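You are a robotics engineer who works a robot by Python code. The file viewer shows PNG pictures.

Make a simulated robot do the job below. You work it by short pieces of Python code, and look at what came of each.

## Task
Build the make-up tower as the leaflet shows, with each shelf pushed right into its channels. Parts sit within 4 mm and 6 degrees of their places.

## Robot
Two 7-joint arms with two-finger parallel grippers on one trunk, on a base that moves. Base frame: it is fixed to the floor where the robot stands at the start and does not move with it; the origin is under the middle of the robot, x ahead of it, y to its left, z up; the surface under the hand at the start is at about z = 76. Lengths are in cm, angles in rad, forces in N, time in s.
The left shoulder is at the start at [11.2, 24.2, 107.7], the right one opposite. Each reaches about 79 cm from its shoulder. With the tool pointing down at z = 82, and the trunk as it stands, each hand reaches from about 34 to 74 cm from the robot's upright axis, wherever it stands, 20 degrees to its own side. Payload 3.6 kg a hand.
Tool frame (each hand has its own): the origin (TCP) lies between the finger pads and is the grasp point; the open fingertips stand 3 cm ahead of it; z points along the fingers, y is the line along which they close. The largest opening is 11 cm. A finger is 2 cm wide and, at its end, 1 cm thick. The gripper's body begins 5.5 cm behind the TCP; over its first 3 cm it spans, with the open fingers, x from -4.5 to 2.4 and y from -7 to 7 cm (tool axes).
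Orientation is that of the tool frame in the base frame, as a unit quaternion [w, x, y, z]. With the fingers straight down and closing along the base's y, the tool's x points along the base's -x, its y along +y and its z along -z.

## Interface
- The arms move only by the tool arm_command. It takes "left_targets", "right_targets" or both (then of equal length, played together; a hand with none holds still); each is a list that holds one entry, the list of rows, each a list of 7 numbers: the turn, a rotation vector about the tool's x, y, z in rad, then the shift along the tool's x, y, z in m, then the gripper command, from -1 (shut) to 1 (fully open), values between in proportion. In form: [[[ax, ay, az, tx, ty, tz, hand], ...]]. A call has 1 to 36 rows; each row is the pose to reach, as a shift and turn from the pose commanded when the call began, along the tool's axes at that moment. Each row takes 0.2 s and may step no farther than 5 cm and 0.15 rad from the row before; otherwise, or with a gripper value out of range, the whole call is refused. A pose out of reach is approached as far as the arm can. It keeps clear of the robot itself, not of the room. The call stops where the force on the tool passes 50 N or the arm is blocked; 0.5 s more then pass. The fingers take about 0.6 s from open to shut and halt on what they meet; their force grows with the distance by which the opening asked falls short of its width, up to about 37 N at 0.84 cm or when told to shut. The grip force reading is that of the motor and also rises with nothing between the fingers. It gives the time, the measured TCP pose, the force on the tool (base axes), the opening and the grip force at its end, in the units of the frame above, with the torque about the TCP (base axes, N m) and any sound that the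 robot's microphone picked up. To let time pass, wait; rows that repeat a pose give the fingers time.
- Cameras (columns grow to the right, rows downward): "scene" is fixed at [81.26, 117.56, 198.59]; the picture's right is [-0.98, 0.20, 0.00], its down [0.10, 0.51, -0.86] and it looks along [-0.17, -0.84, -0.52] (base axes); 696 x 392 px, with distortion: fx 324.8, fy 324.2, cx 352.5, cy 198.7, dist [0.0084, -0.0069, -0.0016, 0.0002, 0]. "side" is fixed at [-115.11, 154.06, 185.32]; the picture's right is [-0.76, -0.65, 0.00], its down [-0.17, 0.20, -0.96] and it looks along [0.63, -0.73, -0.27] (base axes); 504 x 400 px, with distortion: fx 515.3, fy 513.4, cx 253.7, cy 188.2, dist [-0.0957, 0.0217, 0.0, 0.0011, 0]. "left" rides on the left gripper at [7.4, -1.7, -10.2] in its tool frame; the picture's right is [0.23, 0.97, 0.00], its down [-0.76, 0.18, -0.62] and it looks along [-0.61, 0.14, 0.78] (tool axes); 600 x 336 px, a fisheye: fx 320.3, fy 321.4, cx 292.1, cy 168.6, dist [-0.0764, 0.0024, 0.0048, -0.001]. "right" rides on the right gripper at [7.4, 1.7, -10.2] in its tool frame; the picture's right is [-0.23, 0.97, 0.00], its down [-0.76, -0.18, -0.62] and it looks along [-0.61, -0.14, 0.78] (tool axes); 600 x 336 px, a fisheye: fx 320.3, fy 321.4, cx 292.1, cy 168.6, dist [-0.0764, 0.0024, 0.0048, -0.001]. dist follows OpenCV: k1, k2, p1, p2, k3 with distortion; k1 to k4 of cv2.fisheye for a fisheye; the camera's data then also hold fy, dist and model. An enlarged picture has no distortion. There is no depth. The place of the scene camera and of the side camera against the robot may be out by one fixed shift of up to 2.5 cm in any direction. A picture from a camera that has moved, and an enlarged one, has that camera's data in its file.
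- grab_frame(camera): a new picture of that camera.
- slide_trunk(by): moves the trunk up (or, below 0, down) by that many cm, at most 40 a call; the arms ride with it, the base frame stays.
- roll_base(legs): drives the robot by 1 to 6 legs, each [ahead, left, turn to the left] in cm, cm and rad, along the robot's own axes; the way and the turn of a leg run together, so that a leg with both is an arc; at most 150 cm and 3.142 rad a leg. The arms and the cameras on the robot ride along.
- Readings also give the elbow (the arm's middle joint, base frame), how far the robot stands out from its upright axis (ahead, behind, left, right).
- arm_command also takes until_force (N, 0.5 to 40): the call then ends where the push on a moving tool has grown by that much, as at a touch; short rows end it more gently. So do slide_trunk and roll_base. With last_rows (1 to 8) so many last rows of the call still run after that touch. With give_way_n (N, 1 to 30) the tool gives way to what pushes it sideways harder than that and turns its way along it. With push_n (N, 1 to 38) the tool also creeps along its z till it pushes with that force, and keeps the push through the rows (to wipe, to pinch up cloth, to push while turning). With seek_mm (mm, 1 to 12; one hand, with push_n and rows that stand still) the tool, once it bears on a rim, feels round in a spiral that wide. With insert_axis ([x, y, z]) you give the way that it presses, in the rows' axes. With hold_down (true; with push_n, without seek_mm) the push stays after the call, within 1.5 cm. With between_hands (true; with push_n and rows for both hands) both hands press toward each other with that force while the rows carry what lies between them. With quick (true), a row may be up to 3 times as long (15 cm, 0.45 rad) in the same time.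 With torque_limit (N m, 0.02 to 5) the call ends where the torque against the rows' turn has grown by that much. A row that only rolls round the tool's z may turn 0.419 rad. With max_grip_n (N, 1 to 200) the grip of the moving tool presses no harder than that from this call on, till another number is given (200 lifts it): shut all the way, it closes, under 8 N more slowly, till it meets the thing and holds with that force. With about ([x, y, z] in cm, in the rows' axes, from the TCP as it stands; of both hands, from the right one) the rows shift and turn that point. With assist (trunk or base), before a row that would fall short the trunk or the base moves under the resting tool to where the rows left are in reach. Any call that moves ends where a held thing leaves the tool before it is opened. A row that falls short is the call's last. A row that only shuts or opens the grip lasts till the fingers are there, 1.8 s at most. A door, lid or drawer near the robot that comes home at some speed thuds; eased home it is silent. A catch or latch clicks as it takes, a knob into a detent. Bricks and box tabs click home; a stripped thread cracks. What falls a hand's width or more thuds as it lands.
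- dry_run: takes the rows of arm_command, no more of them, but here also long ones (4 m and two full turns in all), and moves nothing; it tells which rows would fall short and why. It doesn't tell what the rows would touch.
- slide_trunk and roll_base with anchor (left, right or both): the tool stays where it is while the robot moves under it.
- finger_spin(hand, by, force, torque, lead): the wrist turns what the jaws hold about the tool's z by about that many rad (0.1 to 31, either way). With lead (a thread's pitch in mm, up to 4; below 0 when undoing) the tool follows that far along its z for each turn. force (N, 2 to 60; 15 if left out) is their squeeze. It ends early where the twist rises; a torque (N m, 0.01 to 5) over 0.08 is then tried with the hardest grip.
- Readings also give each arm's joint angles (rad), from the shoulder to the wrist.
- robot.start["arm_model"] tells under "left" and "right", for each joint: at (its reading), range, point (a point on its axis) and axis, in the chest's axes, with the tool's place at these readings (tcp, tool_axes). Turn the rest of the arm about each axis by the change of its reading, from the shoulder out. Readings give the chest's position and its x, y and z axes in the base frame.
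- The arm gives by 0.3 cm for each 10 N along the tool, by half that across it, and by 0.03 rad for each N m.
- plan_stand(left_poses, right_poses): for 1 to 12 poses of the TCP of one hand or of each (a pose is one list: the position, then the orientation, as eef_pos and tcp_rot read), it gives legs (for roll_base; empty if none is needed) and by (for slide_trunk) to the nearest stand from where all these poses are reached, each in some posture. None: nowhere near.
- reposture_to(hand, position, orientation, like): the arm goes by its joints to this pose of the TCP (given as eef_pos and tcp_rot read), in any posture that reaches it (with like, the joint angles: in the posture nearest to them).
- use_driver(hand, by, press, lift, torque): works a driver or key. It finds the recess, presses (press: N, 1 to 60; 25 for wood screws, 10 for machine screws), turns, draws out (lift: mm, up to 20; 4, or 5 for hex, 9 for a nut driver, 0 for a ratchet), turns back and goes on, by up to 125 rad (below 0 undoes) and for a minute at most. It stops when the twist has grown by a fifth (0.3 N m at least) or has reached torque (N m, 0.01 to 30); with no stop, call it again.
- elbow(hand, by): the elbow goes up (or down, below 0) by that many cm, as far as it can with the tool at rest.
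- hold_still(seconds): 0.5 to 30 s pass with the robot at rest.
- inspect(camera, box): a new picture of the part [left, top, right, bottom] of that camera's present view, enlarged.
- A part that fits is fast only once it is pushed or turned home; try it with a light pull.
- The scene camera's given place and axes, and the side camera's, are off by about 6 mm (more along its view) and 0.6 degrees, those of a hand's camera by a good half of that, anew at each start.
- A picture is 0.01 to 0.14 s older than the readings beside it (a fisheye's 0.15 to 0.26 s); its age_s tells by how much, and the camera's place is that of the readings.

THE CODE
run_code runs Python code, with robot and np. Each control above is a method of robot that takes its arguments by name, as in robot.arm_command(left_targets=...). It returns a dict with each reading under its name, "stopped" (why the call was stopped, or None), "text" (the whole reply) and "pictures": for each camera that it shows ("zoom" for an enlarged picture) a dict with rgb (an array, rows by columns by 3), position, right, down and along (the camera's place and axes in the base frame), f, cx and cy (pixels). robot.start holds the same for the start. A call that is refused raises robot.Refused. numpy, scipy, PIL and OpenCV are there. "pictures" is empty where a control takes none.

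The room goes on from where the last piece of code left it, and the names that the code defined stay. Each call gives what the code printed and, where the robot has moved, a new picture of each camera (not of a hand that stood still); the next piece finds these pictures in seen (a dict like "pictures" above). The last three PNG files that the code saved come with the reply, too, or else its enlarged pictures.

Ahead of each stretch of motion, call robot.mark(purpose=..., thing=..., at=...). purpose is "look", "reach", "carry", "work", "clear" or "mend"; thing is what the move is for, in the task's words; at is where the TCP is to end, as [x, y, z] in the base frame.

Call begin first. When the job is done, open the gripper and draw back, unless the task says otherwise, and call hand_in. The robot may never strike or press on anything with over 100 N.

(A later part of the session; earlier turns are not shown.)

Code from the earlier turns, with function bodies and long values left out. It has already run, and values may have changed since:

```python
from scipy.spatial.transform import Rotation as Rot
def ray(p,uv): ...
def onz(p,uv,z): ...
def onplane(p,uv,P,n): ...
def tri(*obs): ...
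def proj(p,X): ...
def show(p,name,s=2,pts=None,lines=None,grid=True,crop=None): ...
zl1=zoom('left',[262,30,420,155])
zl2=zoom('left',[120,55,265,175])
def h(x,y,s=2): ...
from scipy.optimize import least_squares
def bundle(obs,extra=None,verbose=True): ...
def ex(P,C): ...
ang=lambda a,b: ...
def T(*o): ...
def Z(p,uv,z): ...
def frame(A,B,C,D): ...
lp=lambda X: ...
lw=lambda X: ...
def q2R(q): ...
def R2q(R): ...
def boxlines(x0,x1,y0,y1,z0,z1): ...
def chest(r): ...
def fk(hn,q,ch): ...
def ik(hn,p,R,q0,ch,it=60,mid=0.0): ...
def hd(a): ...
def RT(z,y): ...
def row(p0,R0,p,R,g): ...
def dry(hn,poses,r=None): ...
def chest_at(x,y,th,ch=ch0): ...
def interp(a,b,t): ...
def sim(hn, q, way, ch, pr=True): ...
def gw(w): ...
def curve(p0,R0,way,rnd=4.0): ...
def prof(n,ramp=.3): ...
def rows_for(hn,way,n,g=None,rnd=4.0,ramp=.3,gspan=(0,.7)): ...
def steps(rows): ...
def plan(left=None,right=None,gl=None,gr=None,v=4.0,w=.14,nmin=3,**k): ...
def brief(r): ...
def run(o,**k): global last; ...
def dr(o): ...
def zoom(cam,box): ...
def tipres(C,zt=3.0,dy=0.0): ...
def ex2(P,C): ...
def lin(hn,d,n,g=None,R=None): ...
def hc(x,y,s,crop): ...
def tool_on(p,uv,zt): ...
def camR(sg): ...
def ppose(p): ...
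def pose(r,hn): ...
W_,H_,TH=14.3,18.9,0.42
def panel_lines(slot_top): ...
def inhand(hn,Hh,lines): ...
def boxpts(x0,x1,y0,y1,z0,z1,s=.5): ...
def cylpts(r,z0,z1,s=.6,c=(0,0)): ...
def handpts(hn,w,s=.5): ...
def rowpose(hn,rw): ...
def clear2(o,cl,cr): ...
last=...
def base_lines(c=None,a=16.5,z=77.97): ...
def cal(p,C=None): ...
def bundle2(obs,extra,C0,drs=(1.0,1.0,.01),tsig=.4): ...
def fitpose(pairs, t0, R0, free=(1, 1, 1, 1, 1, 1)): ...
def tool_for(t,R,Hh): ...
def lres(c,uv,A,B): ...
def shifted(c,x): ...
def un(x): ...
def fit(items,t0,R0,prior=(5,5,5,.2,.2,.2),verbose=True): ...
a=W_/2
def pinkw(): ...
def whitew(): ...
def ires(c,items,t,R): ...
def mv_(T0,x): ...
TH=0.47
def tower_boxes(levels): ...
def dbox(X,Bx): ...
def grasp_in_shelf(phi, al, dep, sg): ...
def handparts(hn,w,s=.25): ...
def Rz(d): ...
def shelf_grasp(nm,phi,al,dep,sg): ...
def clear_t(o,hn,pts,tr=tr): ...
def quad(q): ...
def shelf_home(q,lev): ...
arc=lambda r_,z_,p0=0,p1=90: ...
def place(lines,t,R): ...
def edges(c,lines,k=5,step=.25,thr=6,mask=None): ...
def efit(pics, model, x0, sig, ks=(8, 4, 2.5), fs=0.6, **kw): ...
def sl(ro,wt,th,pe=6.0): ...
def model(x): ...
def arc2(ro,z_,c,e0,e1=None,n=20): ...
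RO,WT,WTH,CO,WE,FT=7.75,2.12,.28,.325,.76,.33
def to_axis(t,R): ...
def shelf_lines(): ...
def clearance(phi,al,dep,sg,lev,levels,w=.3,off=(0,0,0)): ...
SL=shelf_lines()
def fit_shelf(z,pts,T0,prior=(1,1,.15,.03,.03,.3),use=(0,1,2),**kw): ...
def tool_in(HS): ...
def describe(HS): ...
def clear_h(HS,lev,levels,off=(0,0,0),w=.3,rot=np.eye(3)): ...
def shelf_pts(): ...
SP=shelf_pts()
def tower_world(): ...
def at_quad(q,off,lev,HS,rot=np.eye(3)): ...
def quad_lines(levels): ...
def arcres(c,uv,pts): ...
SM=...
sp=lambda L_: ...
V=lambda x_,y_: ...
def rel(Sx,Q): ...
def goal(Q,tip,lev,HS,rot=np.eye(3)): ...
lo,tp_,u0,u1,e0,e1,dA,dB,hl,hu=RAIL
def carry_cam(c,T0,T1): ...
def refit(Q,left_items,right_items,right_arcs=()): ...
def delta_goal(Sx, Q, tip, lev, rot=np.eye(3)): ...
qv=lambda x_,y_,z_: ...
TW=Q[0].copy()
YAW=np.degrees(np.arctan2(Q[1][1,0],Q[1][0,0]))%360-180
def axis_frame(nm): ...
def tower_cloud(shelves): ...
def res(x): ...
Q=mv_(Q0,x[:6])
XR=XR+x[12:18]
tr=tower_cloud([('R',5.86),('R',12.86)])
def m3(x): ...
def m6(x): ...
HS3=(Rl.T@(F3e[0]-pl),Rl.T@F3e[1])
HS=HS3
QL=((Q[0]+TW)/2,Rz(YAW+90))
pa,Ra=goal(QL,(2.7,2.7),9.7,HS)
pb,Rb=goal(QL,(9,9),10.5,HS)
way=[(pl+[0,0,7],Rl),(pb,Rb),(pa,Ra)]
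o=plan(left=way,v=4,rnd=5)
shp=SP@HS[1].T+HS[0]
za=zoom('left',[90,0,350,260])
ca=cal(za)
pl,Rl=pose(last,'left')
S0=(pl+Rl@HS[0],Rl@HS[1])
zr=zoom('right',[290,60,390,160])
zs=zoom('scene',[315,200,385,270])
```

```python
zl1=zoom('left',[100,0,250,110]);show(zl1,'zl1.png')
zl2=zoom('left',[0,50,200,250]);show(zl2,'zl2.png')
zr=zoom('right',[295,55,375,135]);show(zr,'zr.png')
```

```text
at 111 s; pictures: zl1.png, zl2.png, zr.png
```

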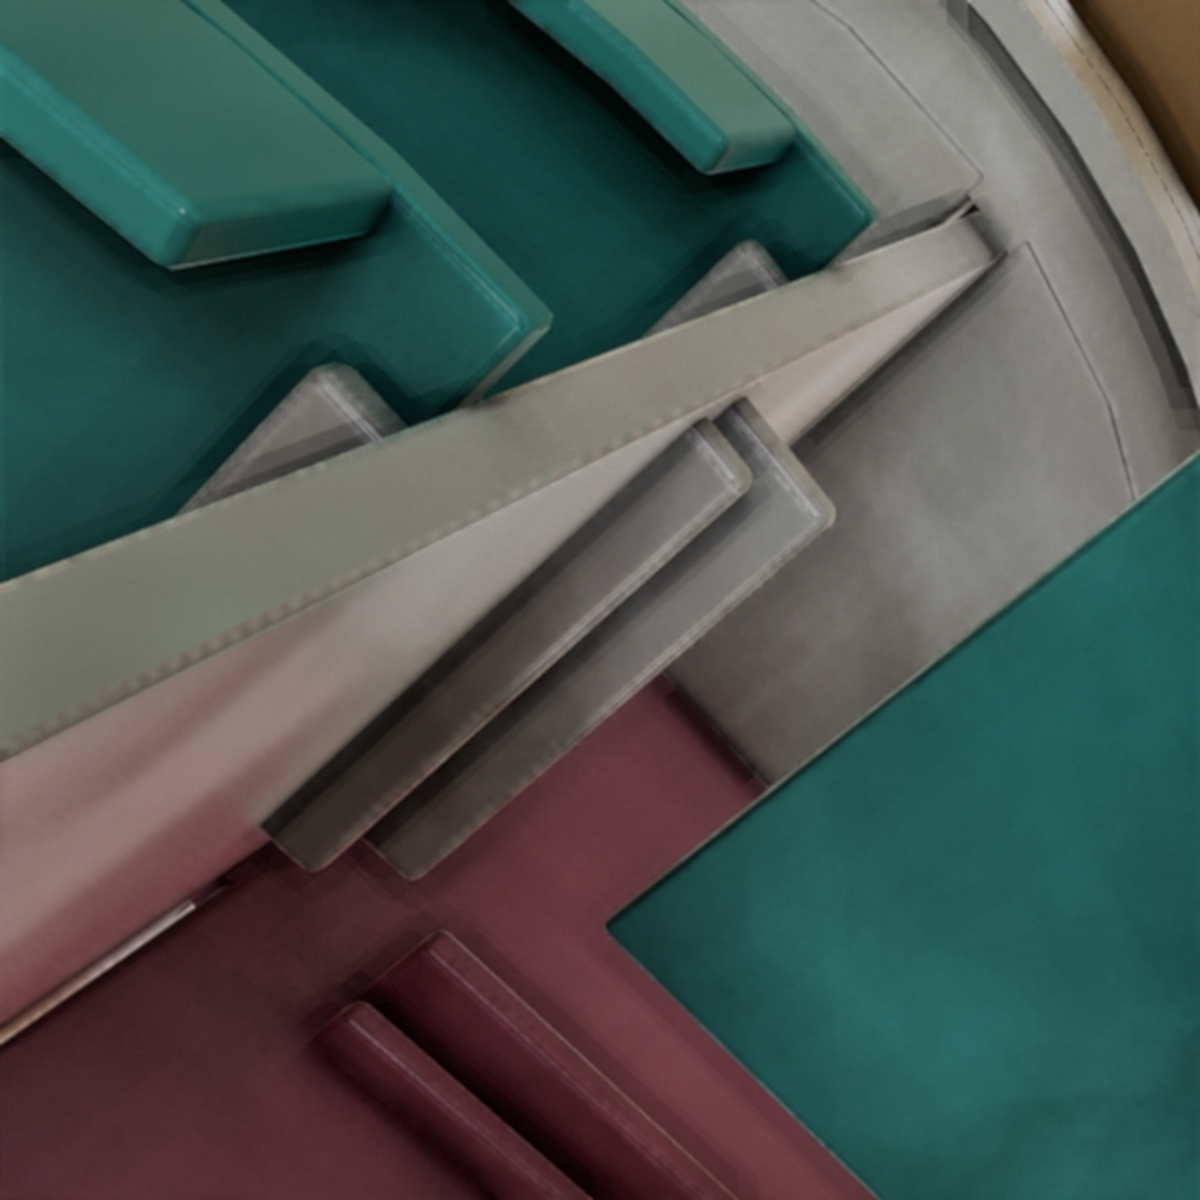

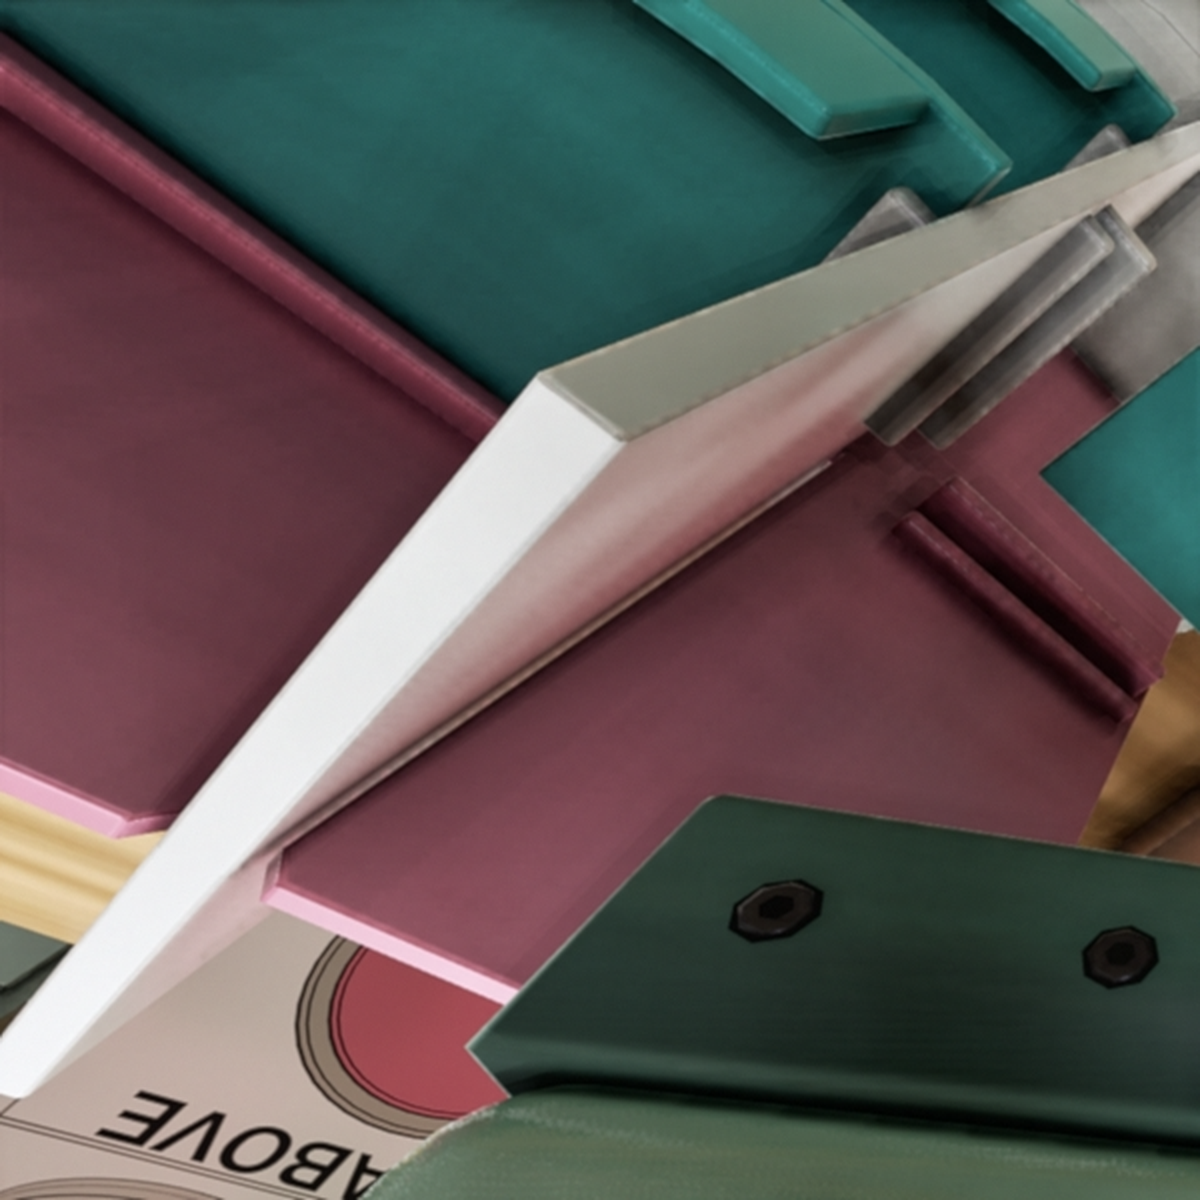

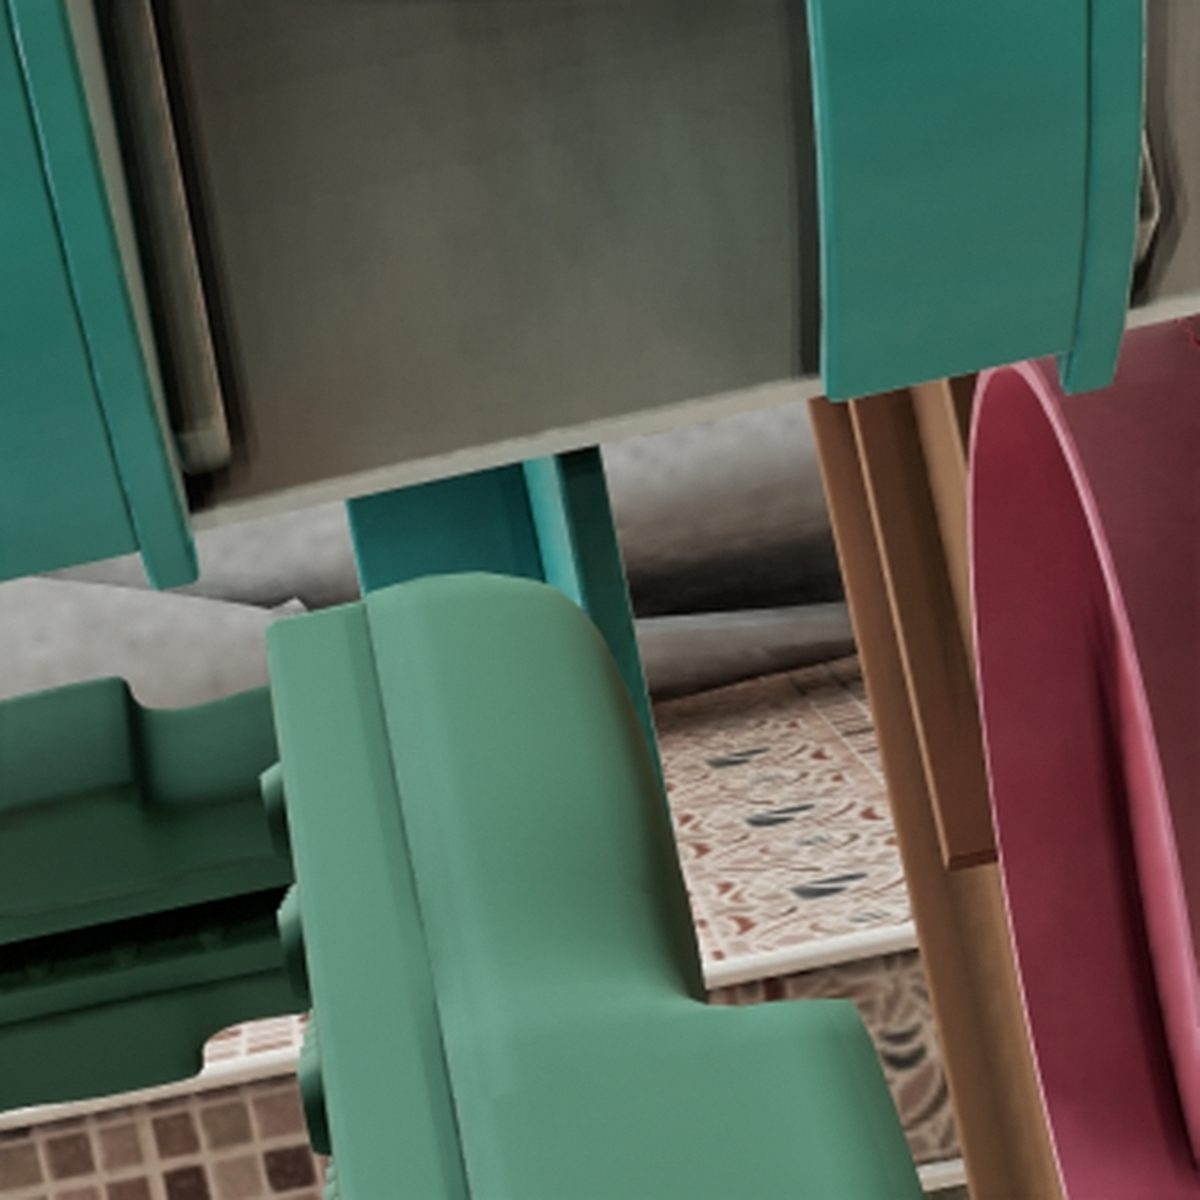

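```python
QL0=(Q[0],Q[1]@Rz(-90))
def Litems(Aw,By):
    z_=3.5
    return [(zl1,[((414,881),[Aw+hl,e0,tp_+z_]),((314,873),[Aw+hu,e0,u1+z_]),((261,826),[Aw,e0,u1+z_]),((739,487),[Aw+hu,e1,u1+z_]),((697,424),[Aw,e1,u1+z_]),
       ((745,398),[Aw,e1,lo+z_]),((838,520),[Aw+hl,e1,lo+z_]),((441,927),[e0,By+hl,lo+z_]),((357,998),[e0,By+hu,u0+z_]),((314,1041),[e0,By,u1+z_]),
       ((0,583),*V(Aw-TH,a)),((600,357),*V(Aw-TH,a)),((200,660),*V(Aw,a)),((800,357),*V(Aw,a)),((735,1198),[e0,By+hl,lo+z_],[e1,By+hl,lo+z_])]),
      (zl2,[((540,373),[Aw-TH,a,H_]),((623,441),[Aw,a,H_]),((1080,845),*V(a,By)),((1180,622),*V(a,By)),((1163,676),[e1,By+hl,lo+z_]),((20,1097),[Aw,-a,H_]),((400,924),[0,By,H_],[a,By,H_])])]
def s2L(m,lev,d): return [-(m[1]+d[1]),m[0]+d[0],m[2]+lev]
def Ritems(Aw,d1,d2):
    return [(zr,[((152,590),s2L(SM['Aft'][0],12.86,d2)),((198,582),s2L(SM['Afb'][0],12.86,d2)),((1066,396),s2L(SM['Aft'][0],5.86,d1)),((1114,386),s2L(SM['Afb'][0],5.86,d1)),((831,401),s2L(SM['Awo'][0],5.86,d1)),
      ((347,498),*V(Aw,a)),((600,444),*V(Aw,a)),((1180,318),*V(Aw,a)),((229,437),[Aw-TH-hl,e1,lo+7])])]
BE=[[CO,CO,.33],[CO,7.74,.33]];BE0=[[CO,CO,0],[CO,7.74,0]]
RS3=[(zr,[((553,455),*BE),((583,607),*BE),((600,445),*BE0),((640,660),*BE0)])]
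def jfit(Lf,Rf,RS3,Q0,x0=None,sprior=(.04,.04,.1,.008,.008,.005)):
    pl,Rl=pose(last,'left');S0=(pl+Rl@HS[0],Rl@HS[1]);cp=S0[0]+S0[1]@[4,4,0]
    def un(x):
        Qx=mv_(Q0,x[:6]);Rs=Rot.from_rotvec(x[9:12]).as_matrix();Sx=(cp+Rs@(S0[0]-cp)+x[6:9],Rs@S0[1]);return Qx,Sx
    cs={}
    def C(z):
        if id(z) not in cs: cs[id(z)]=cal(z)
        return cs[id(z)]
    def res(x):
        Qx,Sx=un(x);r=[]
        Aw,By=.2+x[12],.267+x[13]
        for z,it in Lf(Aw,By): r+=ires(C(z),it,*Qx)
        for z,it in Rf(Aw,x[20:22],x[22:24]): r+=ires(shifted(C(z),XR+x[14:20]),it,*Qx)
        for z,it in RS3: r+=list(2*np.array(ires(shifted(C(z),XR+x[14:20]),it,*Sx)))
        return np.array(r+list(x[:6]/[.5,.5,.3,.01,.01,.02])+list(x[6:12]/sprior)+list(x[12:14]/.05)+list(x[14:20]/[.2,.2,.2,.004,.004,.004])+list(x[20:24]/.08))
    s=least_squares(res,np.zeros(24),loss='soft_l1',x_scale=[.1]*3+[.003]*3+[.1]*3+[.003]*3+[.1]*5+[.003]*3+[.1]*4,max_nfev=300);print(s.fun[:-24].round(1));print(s.x.round(3))
    Qx,Sx=un(s.x);print('faces',.2+s.x[12],.267+s.x[13]);rel(Sx,Qx);print('by HS');rel(S0,Qx);return Qx,Sx,s.x
QLx,Sx,xj=jfit(Litems,Ritems,RS3,QL0)
```

```text
[-1.4 -0.2 -1.4  0.  -0.9  0.   1.9  0.2 -2.6  0.8  1.  -0.4  0.7 -3.7  0.9  0.1  2.6 -0.5 -1.8  0.1  1.2  0.9 -1.9  0.7 -0.1 -0.7  0.   0.7 -0.8
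 -2.4  0.1  1.1 -4.2  0.9 -0.1 -6.3  1.6  0.3 -0.5 -0.3  0.6 -0.6 -1.3 -0.4  1.4  1.5  1.5  0.6 -0.3 -7.1 -6.8  4.1  1.9 -3.4 -3.9]
[-0.012  0.114  0.036  0.006 -0.004 -0.001  0.001 -0.004 -0.28   0.003 -0.005  0.    -0.005 -0.054 -0.019 -0.07  -0.045 -0.    -0.002  0.001 -0.029
 -0.01  -0.05   0.022]
faces 0.19519641751509606 0.2130616661211575
tip [2.387 3.102 9.466]
Afb [9.805 3.117 9.461]
Bfb [ 2.372 10.52   9.541]
rot [0.01  0.001 0.002]
by HS
tip [2.391 3.101 9.733]
Afb [9.809 3.115 9.713]
Bfb [ 2.377 10.518  9.848]
rot [0.015 0.003 0.002]
at 111 s; pictures: none, as the robot has not moved
```

```python
zs=zoom('scene',[330,222,372,262]);cs_=cal(zs);print(zs['rgb'].shape)
show(zs,'zs0.png',s=4,crop=(200,30,520,330))
Lq=place(quad_lines([9.36]),*QLx)+place(SL,*Sx)
show(cs_,'zs.png',s=4,crop=(200,30,520,330),lines=Lq)
zw=zoom('left',[215,0,315,100]);show(cal(zw),'zw.png',lines=place(SL,*Sx))
```

```text
(390, 696, 3)
at 111 s; pictures: zs0.png, zs.png, zw.png
```

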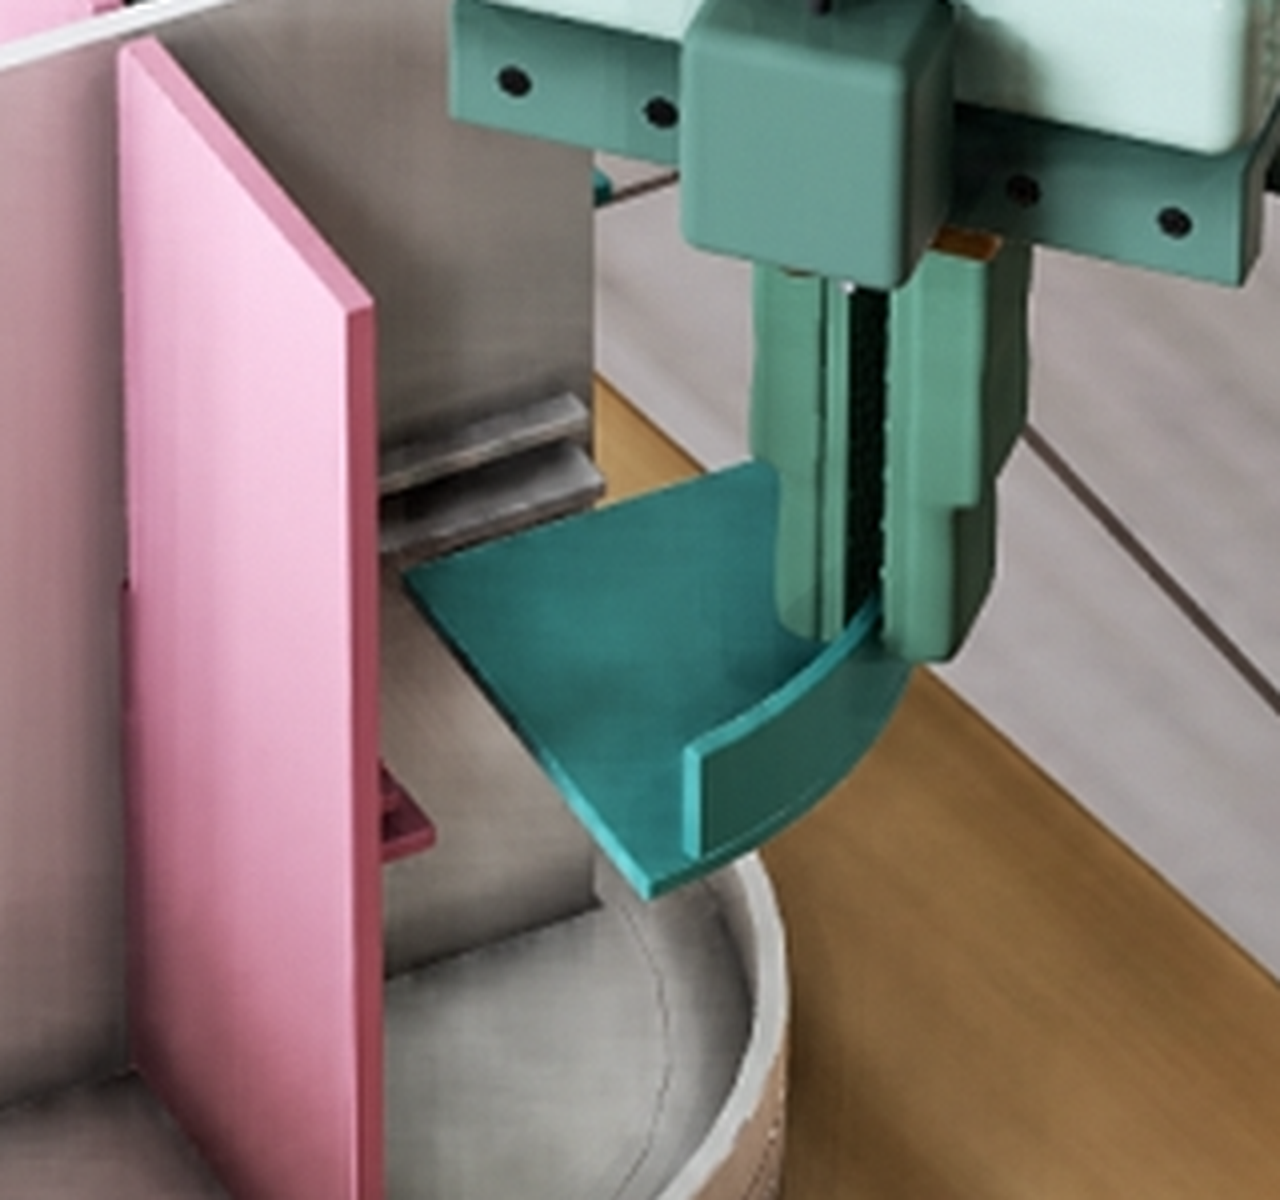

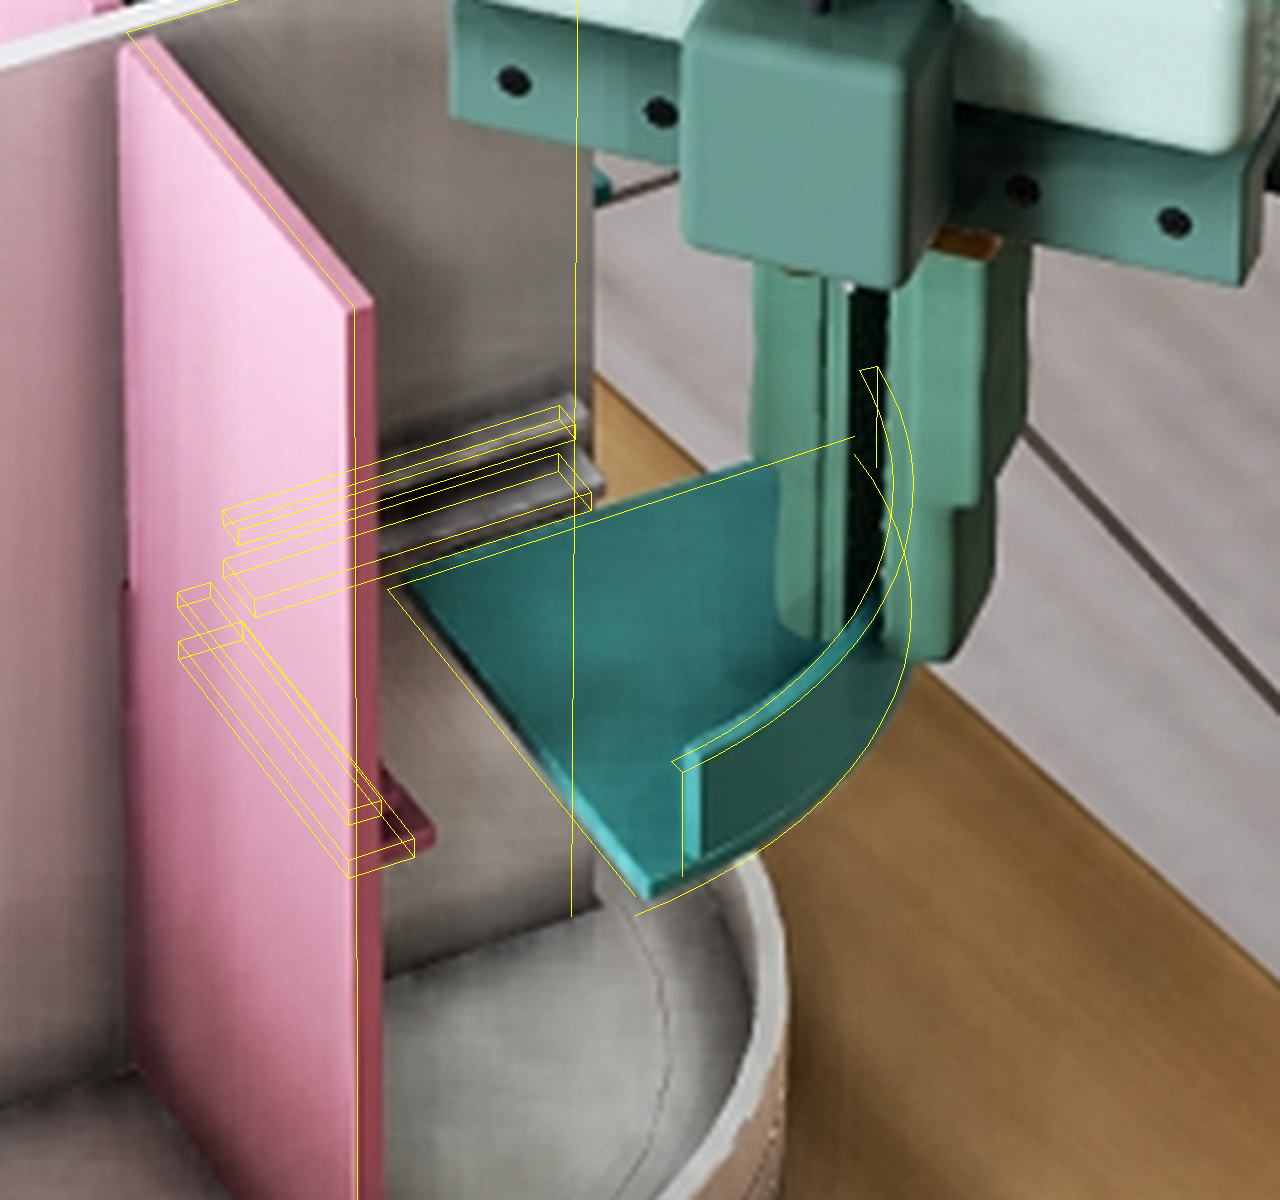

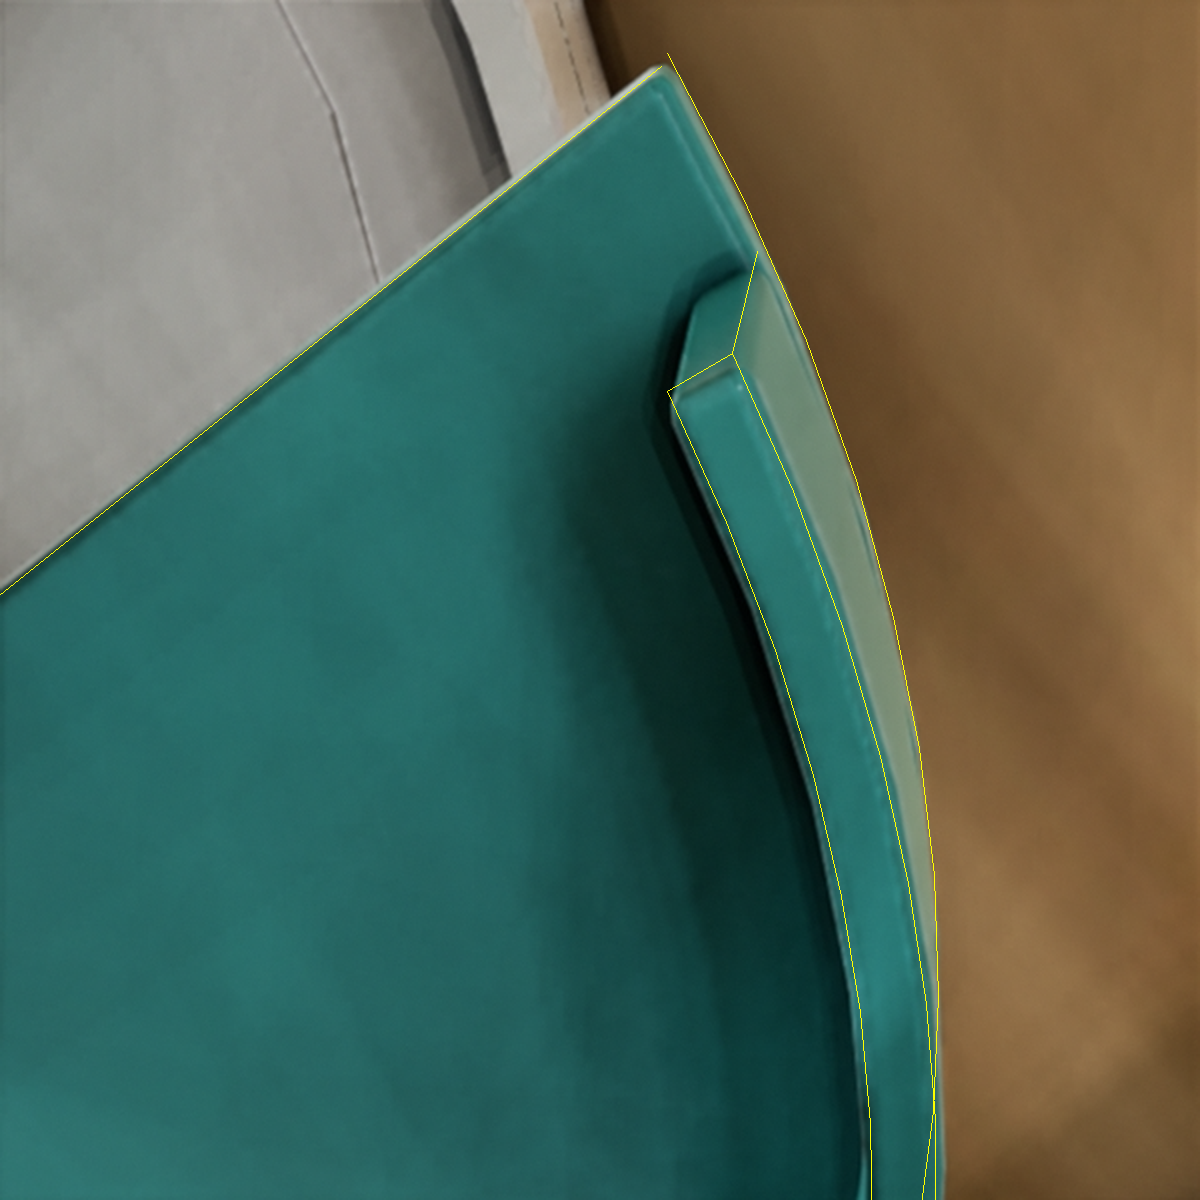

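```python
pl,Rl=pose(last,'left')
Sx=(Sx[0]+[0,0,.02],Sx[1])
HS=(Rl.T@(Sx[0]-pl),Rl.T@Sx[1]);QLc=QLx;XR=XR+xj[14:20]
ql=lambda x_,y_,z_:QLc[1]@np.array([x_,y_,z_])
d=ql(.92-2.39,.95-3.09,.03)
Rn=Rot.from_rotvec(QLc[1]@[-.005,0,-.002]).as_matrix()
cp=Sx[0]+Sx[1]@[3,3,0];pt=cp+Rn@(pl-cp)+d
robot.mark(purpose='carry',thing='third shelf',at=list(pt))
r=run({'left_targets':[[row(pl,Rl,*interp((pl,Rl),(pt,Rn@Rl),s),-1) for s in(.15,.4,.65,.87,1)]]})
zl1=zoom('left',[130,0,290,120]);show(zl1,'zl1.png')
zl2=zoom('left',[50,20,250,220])
zr=zoom('right',[295,55,375,135]);show(zr,'zr.png')
zs=zoom('scene',[330,222,372,262]);show(zs,'zs0.png',s=4,crop=(200,30,520,330))
```

```text
t 112.6 stopped None
left [52.68, -16.31, 90.64] [0.004, -0.496, 0.868, -0.003] F [0.3, -0.2, -0.3] T [-0.04, 0.03, -0.01] w 0.41 gf 37.0 q [1.787, 0.408, -1.419, 1.492, 2.218, -2.084, 2.525] elb [30.23, 1.82, 106.31]
right [49.67, -45.29, 90.03] [-0.688, 0.689, -0.16, 0.161] F [-0.7, -0.3, -0.5] T [-0.01, 0.01, -0.01] w 2.58 gf 0.1 q [0.007, 0.592, -0.026, 2.354, -1.899, 0.606, 0.7] elb [20.22, -79.94, 81.5]
left joints allow a turn about the tool's z of: [5.934, -1.222] | robot x, y, heading: [0.99, -42.62, 0.296] | chest position: [9.78, -39.74, 107.73]
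at 113 s; pictures: scene, left, side, zl1.png, zr.png, zs0.png
```

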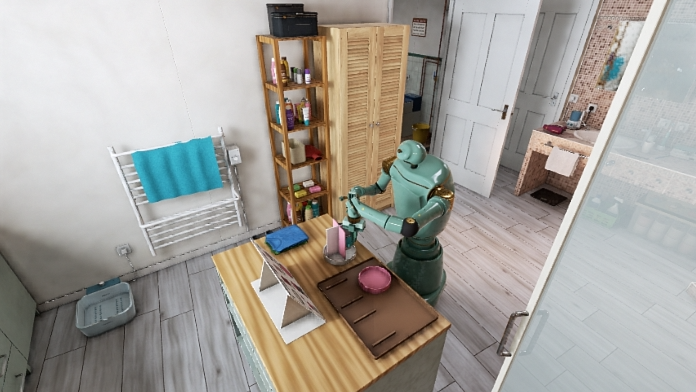

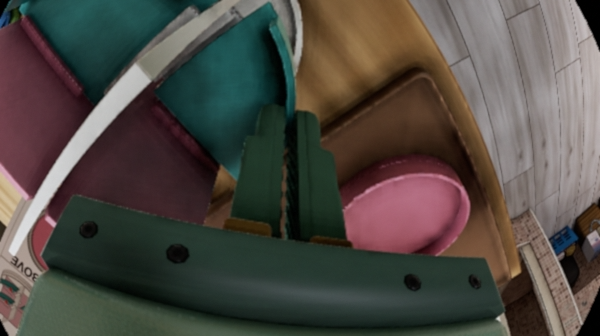

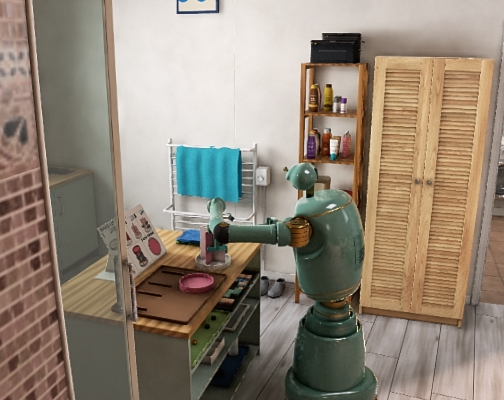

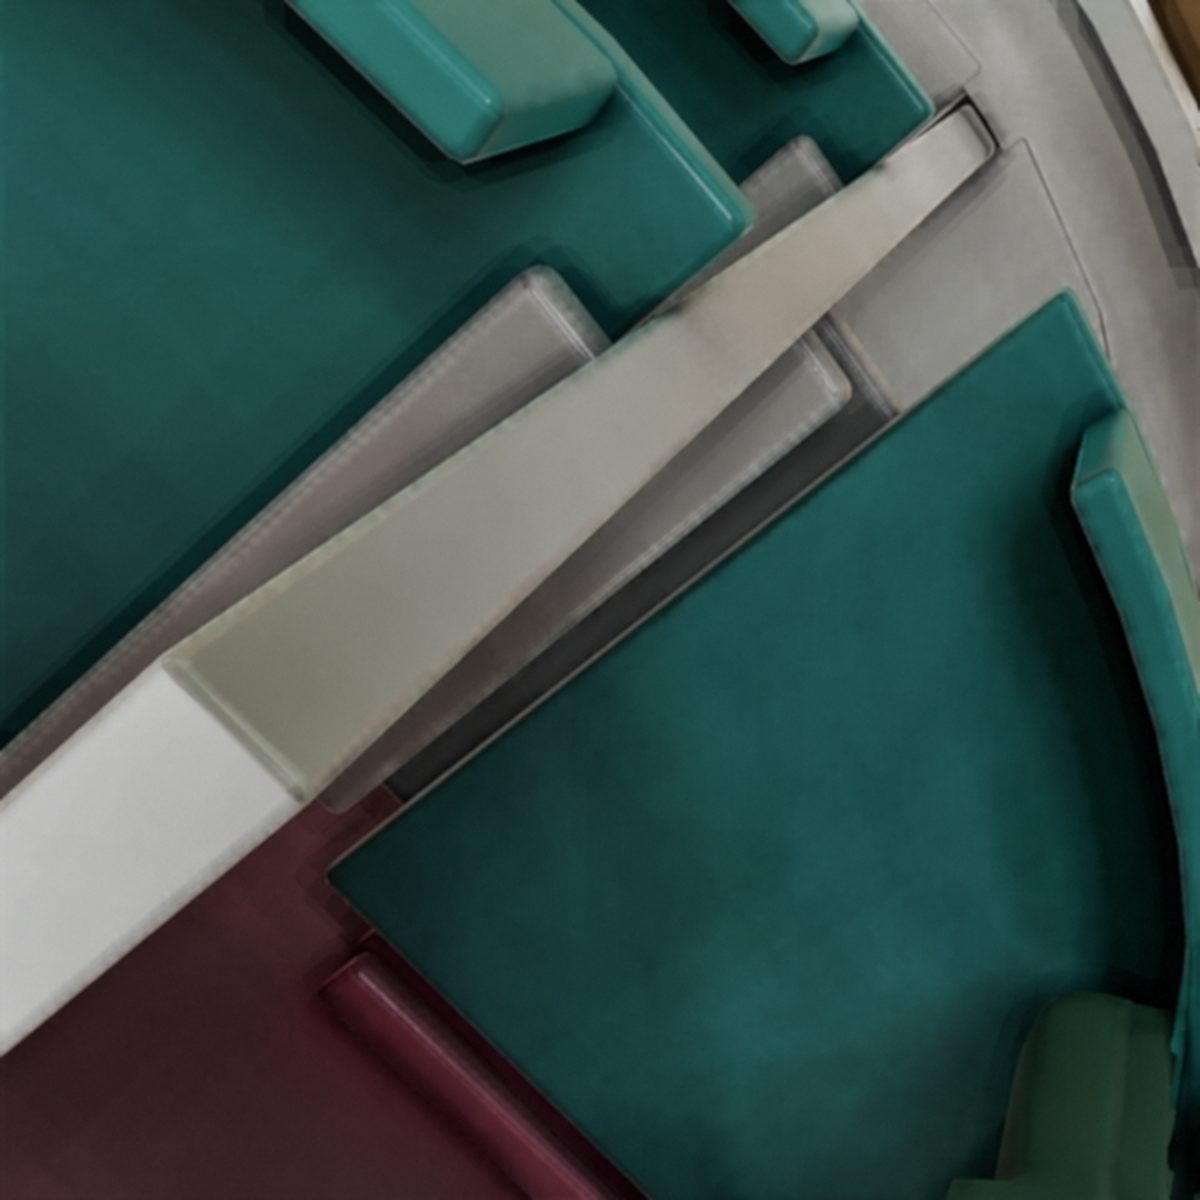

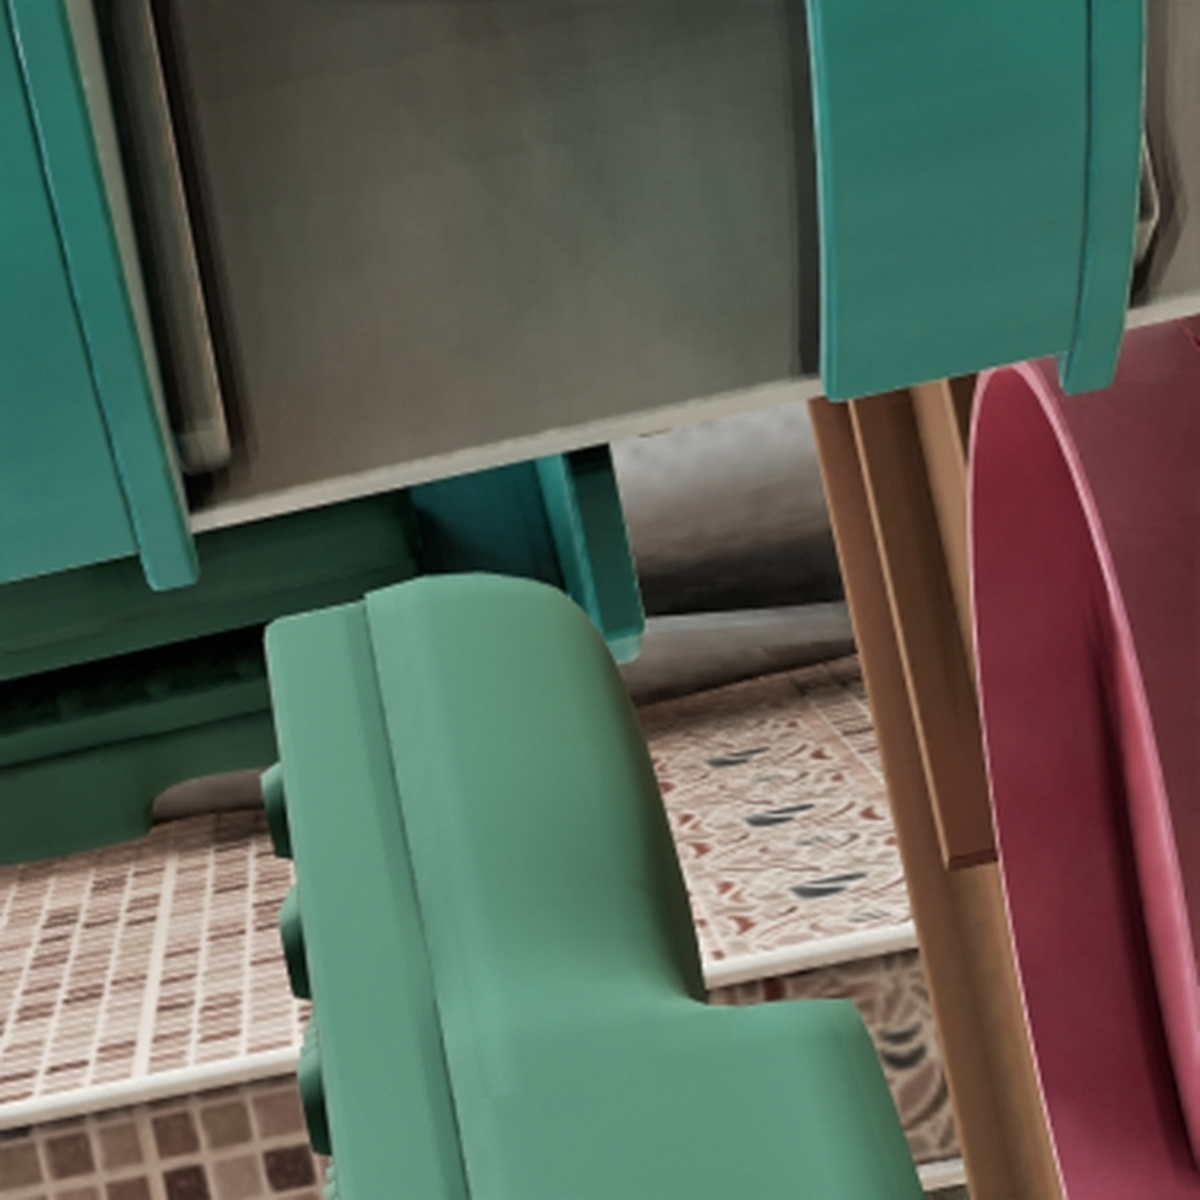

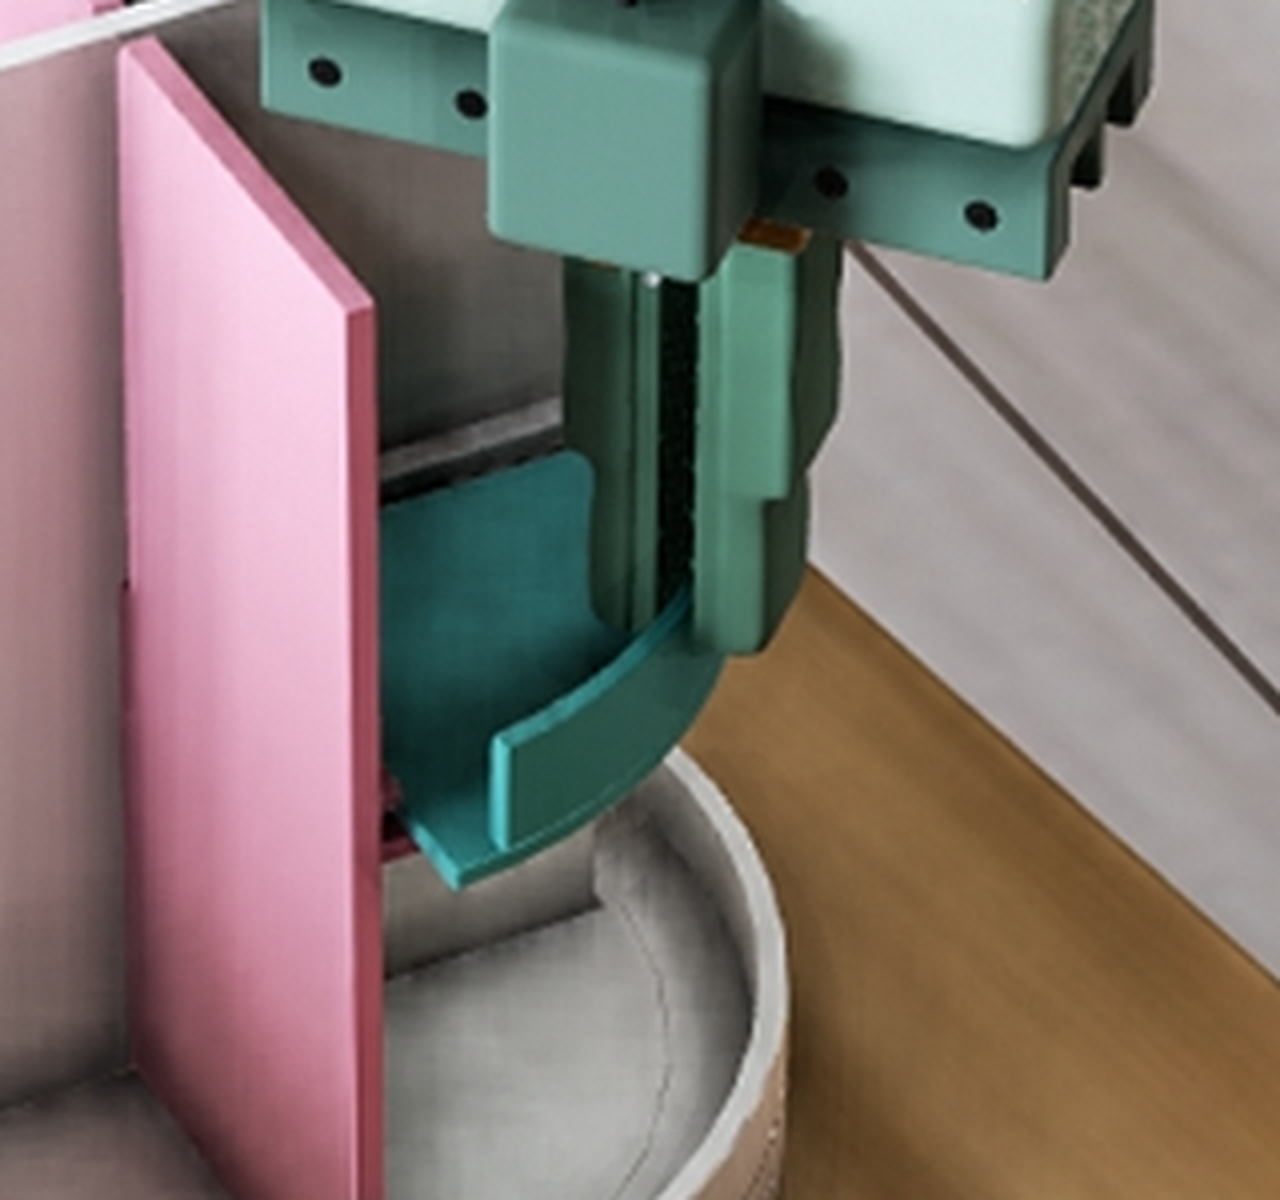

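```python
def Litems2(Aw,By):
    z_=3.5
    return [(zl1,[((338,816),[Aw+hu,e0,u1+z_]),((841,386),[Aw+hu,e1,u1+z_]),((367,950),[e0,By+hu,u0+z_]),((319,993),[e0,By,u1+z_]),
       ((163,660),[Aw-TH,a,H_]),((303,803),[Aw,a,H_]),((400,495),*V(Aw-TH,a)),((800,218),*V(Aw-TH,a)),((600,526),*V(Aw,a)),((900,243),*V(Aw,a)),((0,1055),[Aw,a,H_],[Aw,0,H_]),
       ((384,782),[Aw,e0,tp_+z_],[Aw+1,e0,tp_+z_]),((880,388),[Aw,e1,lo+z_],[Aw+1,e1,lo+z_])])]
RS3=[(zr,[((561,453),*BE),((608,636),*BE),((609,443),*BE0),((644,628),[CO,7.743,0])])]
QLx,Sx,xj=jfit(Litems2,Ritems,RS3,QLc,sprior=(.03,.03,.03,.003,.003,.003))
show(cal(zl1),'zl1.png',lines=place(SL,*Sx)+place(quad_lines([9.36]),*QLx))
```

```text
[-1.2  0.1  1.9  5.8  1.7 -1.5 -1.1  1.  -0.4  0.5  0.3 -0.6  0.5  0.6 -1.8 -2.2  0.1 -0.3  4.7  1.8  0.3 -0.2 -0.3  0.5 -0.5 -1.4 -0.4  1.3  1.3
  1.5  0.7 -0.3 -6.9 -7.2  6.4 -5.1 -0.5  0.2 -0.1]
[ 0.049 -0.009 -0.088 -0.002 -0.     0.005 -0.005 -0.001 -0.023  0.001 -0.002 -0.     0.005 -0.027  0.043 -0.051 -0.047 -0.001 -0.    -0.    -0.021
 -0.005 -0.042  0.025]
faces 0.2052486223000619 0.2399966802315217
tip [0.999 0.984 9.494]
Afb [8.417 0.958 9.485]
Bfb [1.025 8.402 9.501]
rot [ 0.001  0.001 -0.003]
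by HS
tip [0.999 0.978 9.512]
Afb [8.417 0.953 9.498]
Bfb [1.024 8.396 9.533]
rot [ 0.003  0.002 -0.003]
at 113 s; pictures: zl1.png
```

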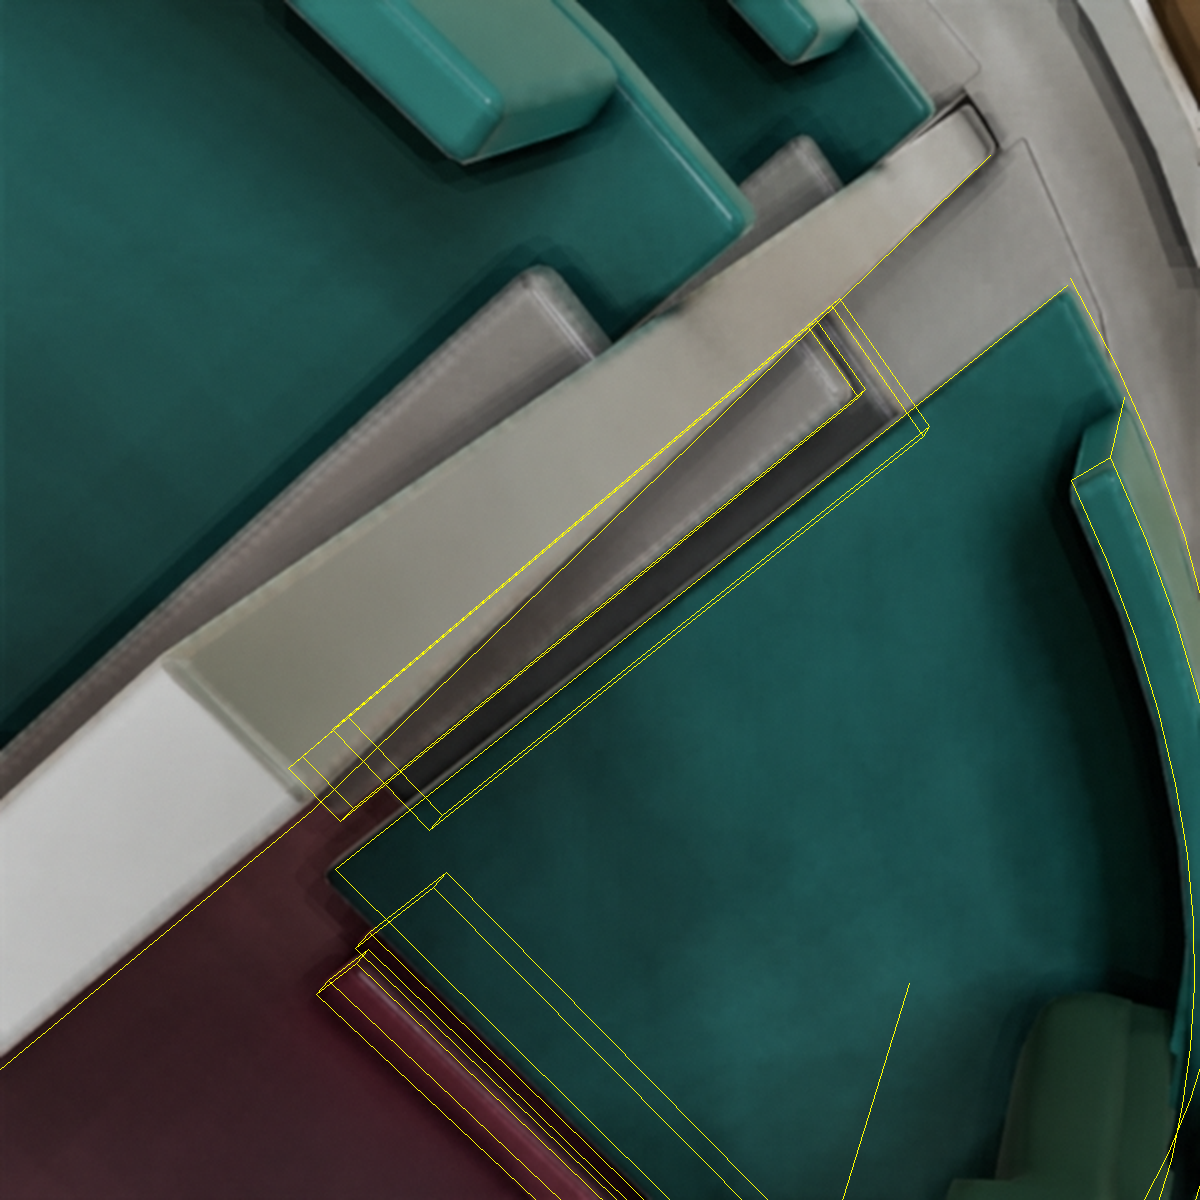

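```python
pl,Rl=pose(last,'left');QLc=QLx
d=ql(-.76,-.63,-.04)
robot.mark(purpose='work',thing='third shelf into its channels',at=list(pl+d))
r=run({'left_targets':[[row(pl,Rl,pl+d*np.array([s,s,min(1,3*s)]),Rl,-1) for s in(.17,.35,.52,.7,.86,1)]]},until_force=4.5)
zl1=zoom('left',[130,0,290,120]);show(zl1,'zl1.png')
zr=zoom('right',[295,55,375,135]);show(zr,'zr.png')
zs=zoom('scene',[330,222,372,262]);show(zs,'zs0.png',s=4,crop=(200,30,520,330))
```

```text
t 114.1 stopped None
left [53.56, -16.76, 90.79] [0.003, -0.497, 0.868, -0.002] F [-1.2, 0.4, -0.9] T [0.02, 0.07, 0.04] w 0.38 gf 37.5 q [1.772, 0.372, -1.396, 1.445, 2.211, -2.112, 2.527] elb [30.79, 1.0, 105.71]
right [49.65, -45.27, 90.05] [-0.688, 0.689, -0.159, 0.16] F [0.2, -0.2, 0.1] T [-0.01, 0.0, -0.03] w 2.58 gf 0.1 q [0.007, 0.592, -0.026, 2.353, -1.897, 0.606, 0.698] elb [20.22, -79.94, 81.5]
left joints allow a turn about the tool's z of: [5.934, -1.222] | robot x, y, heading: [0.98, -42.62, 0.296] | chest position: [9.75, -39.72, 107.75]
at 114 s; pictures: scene, left, side, zl1.png, zr.png, zs0.png
```

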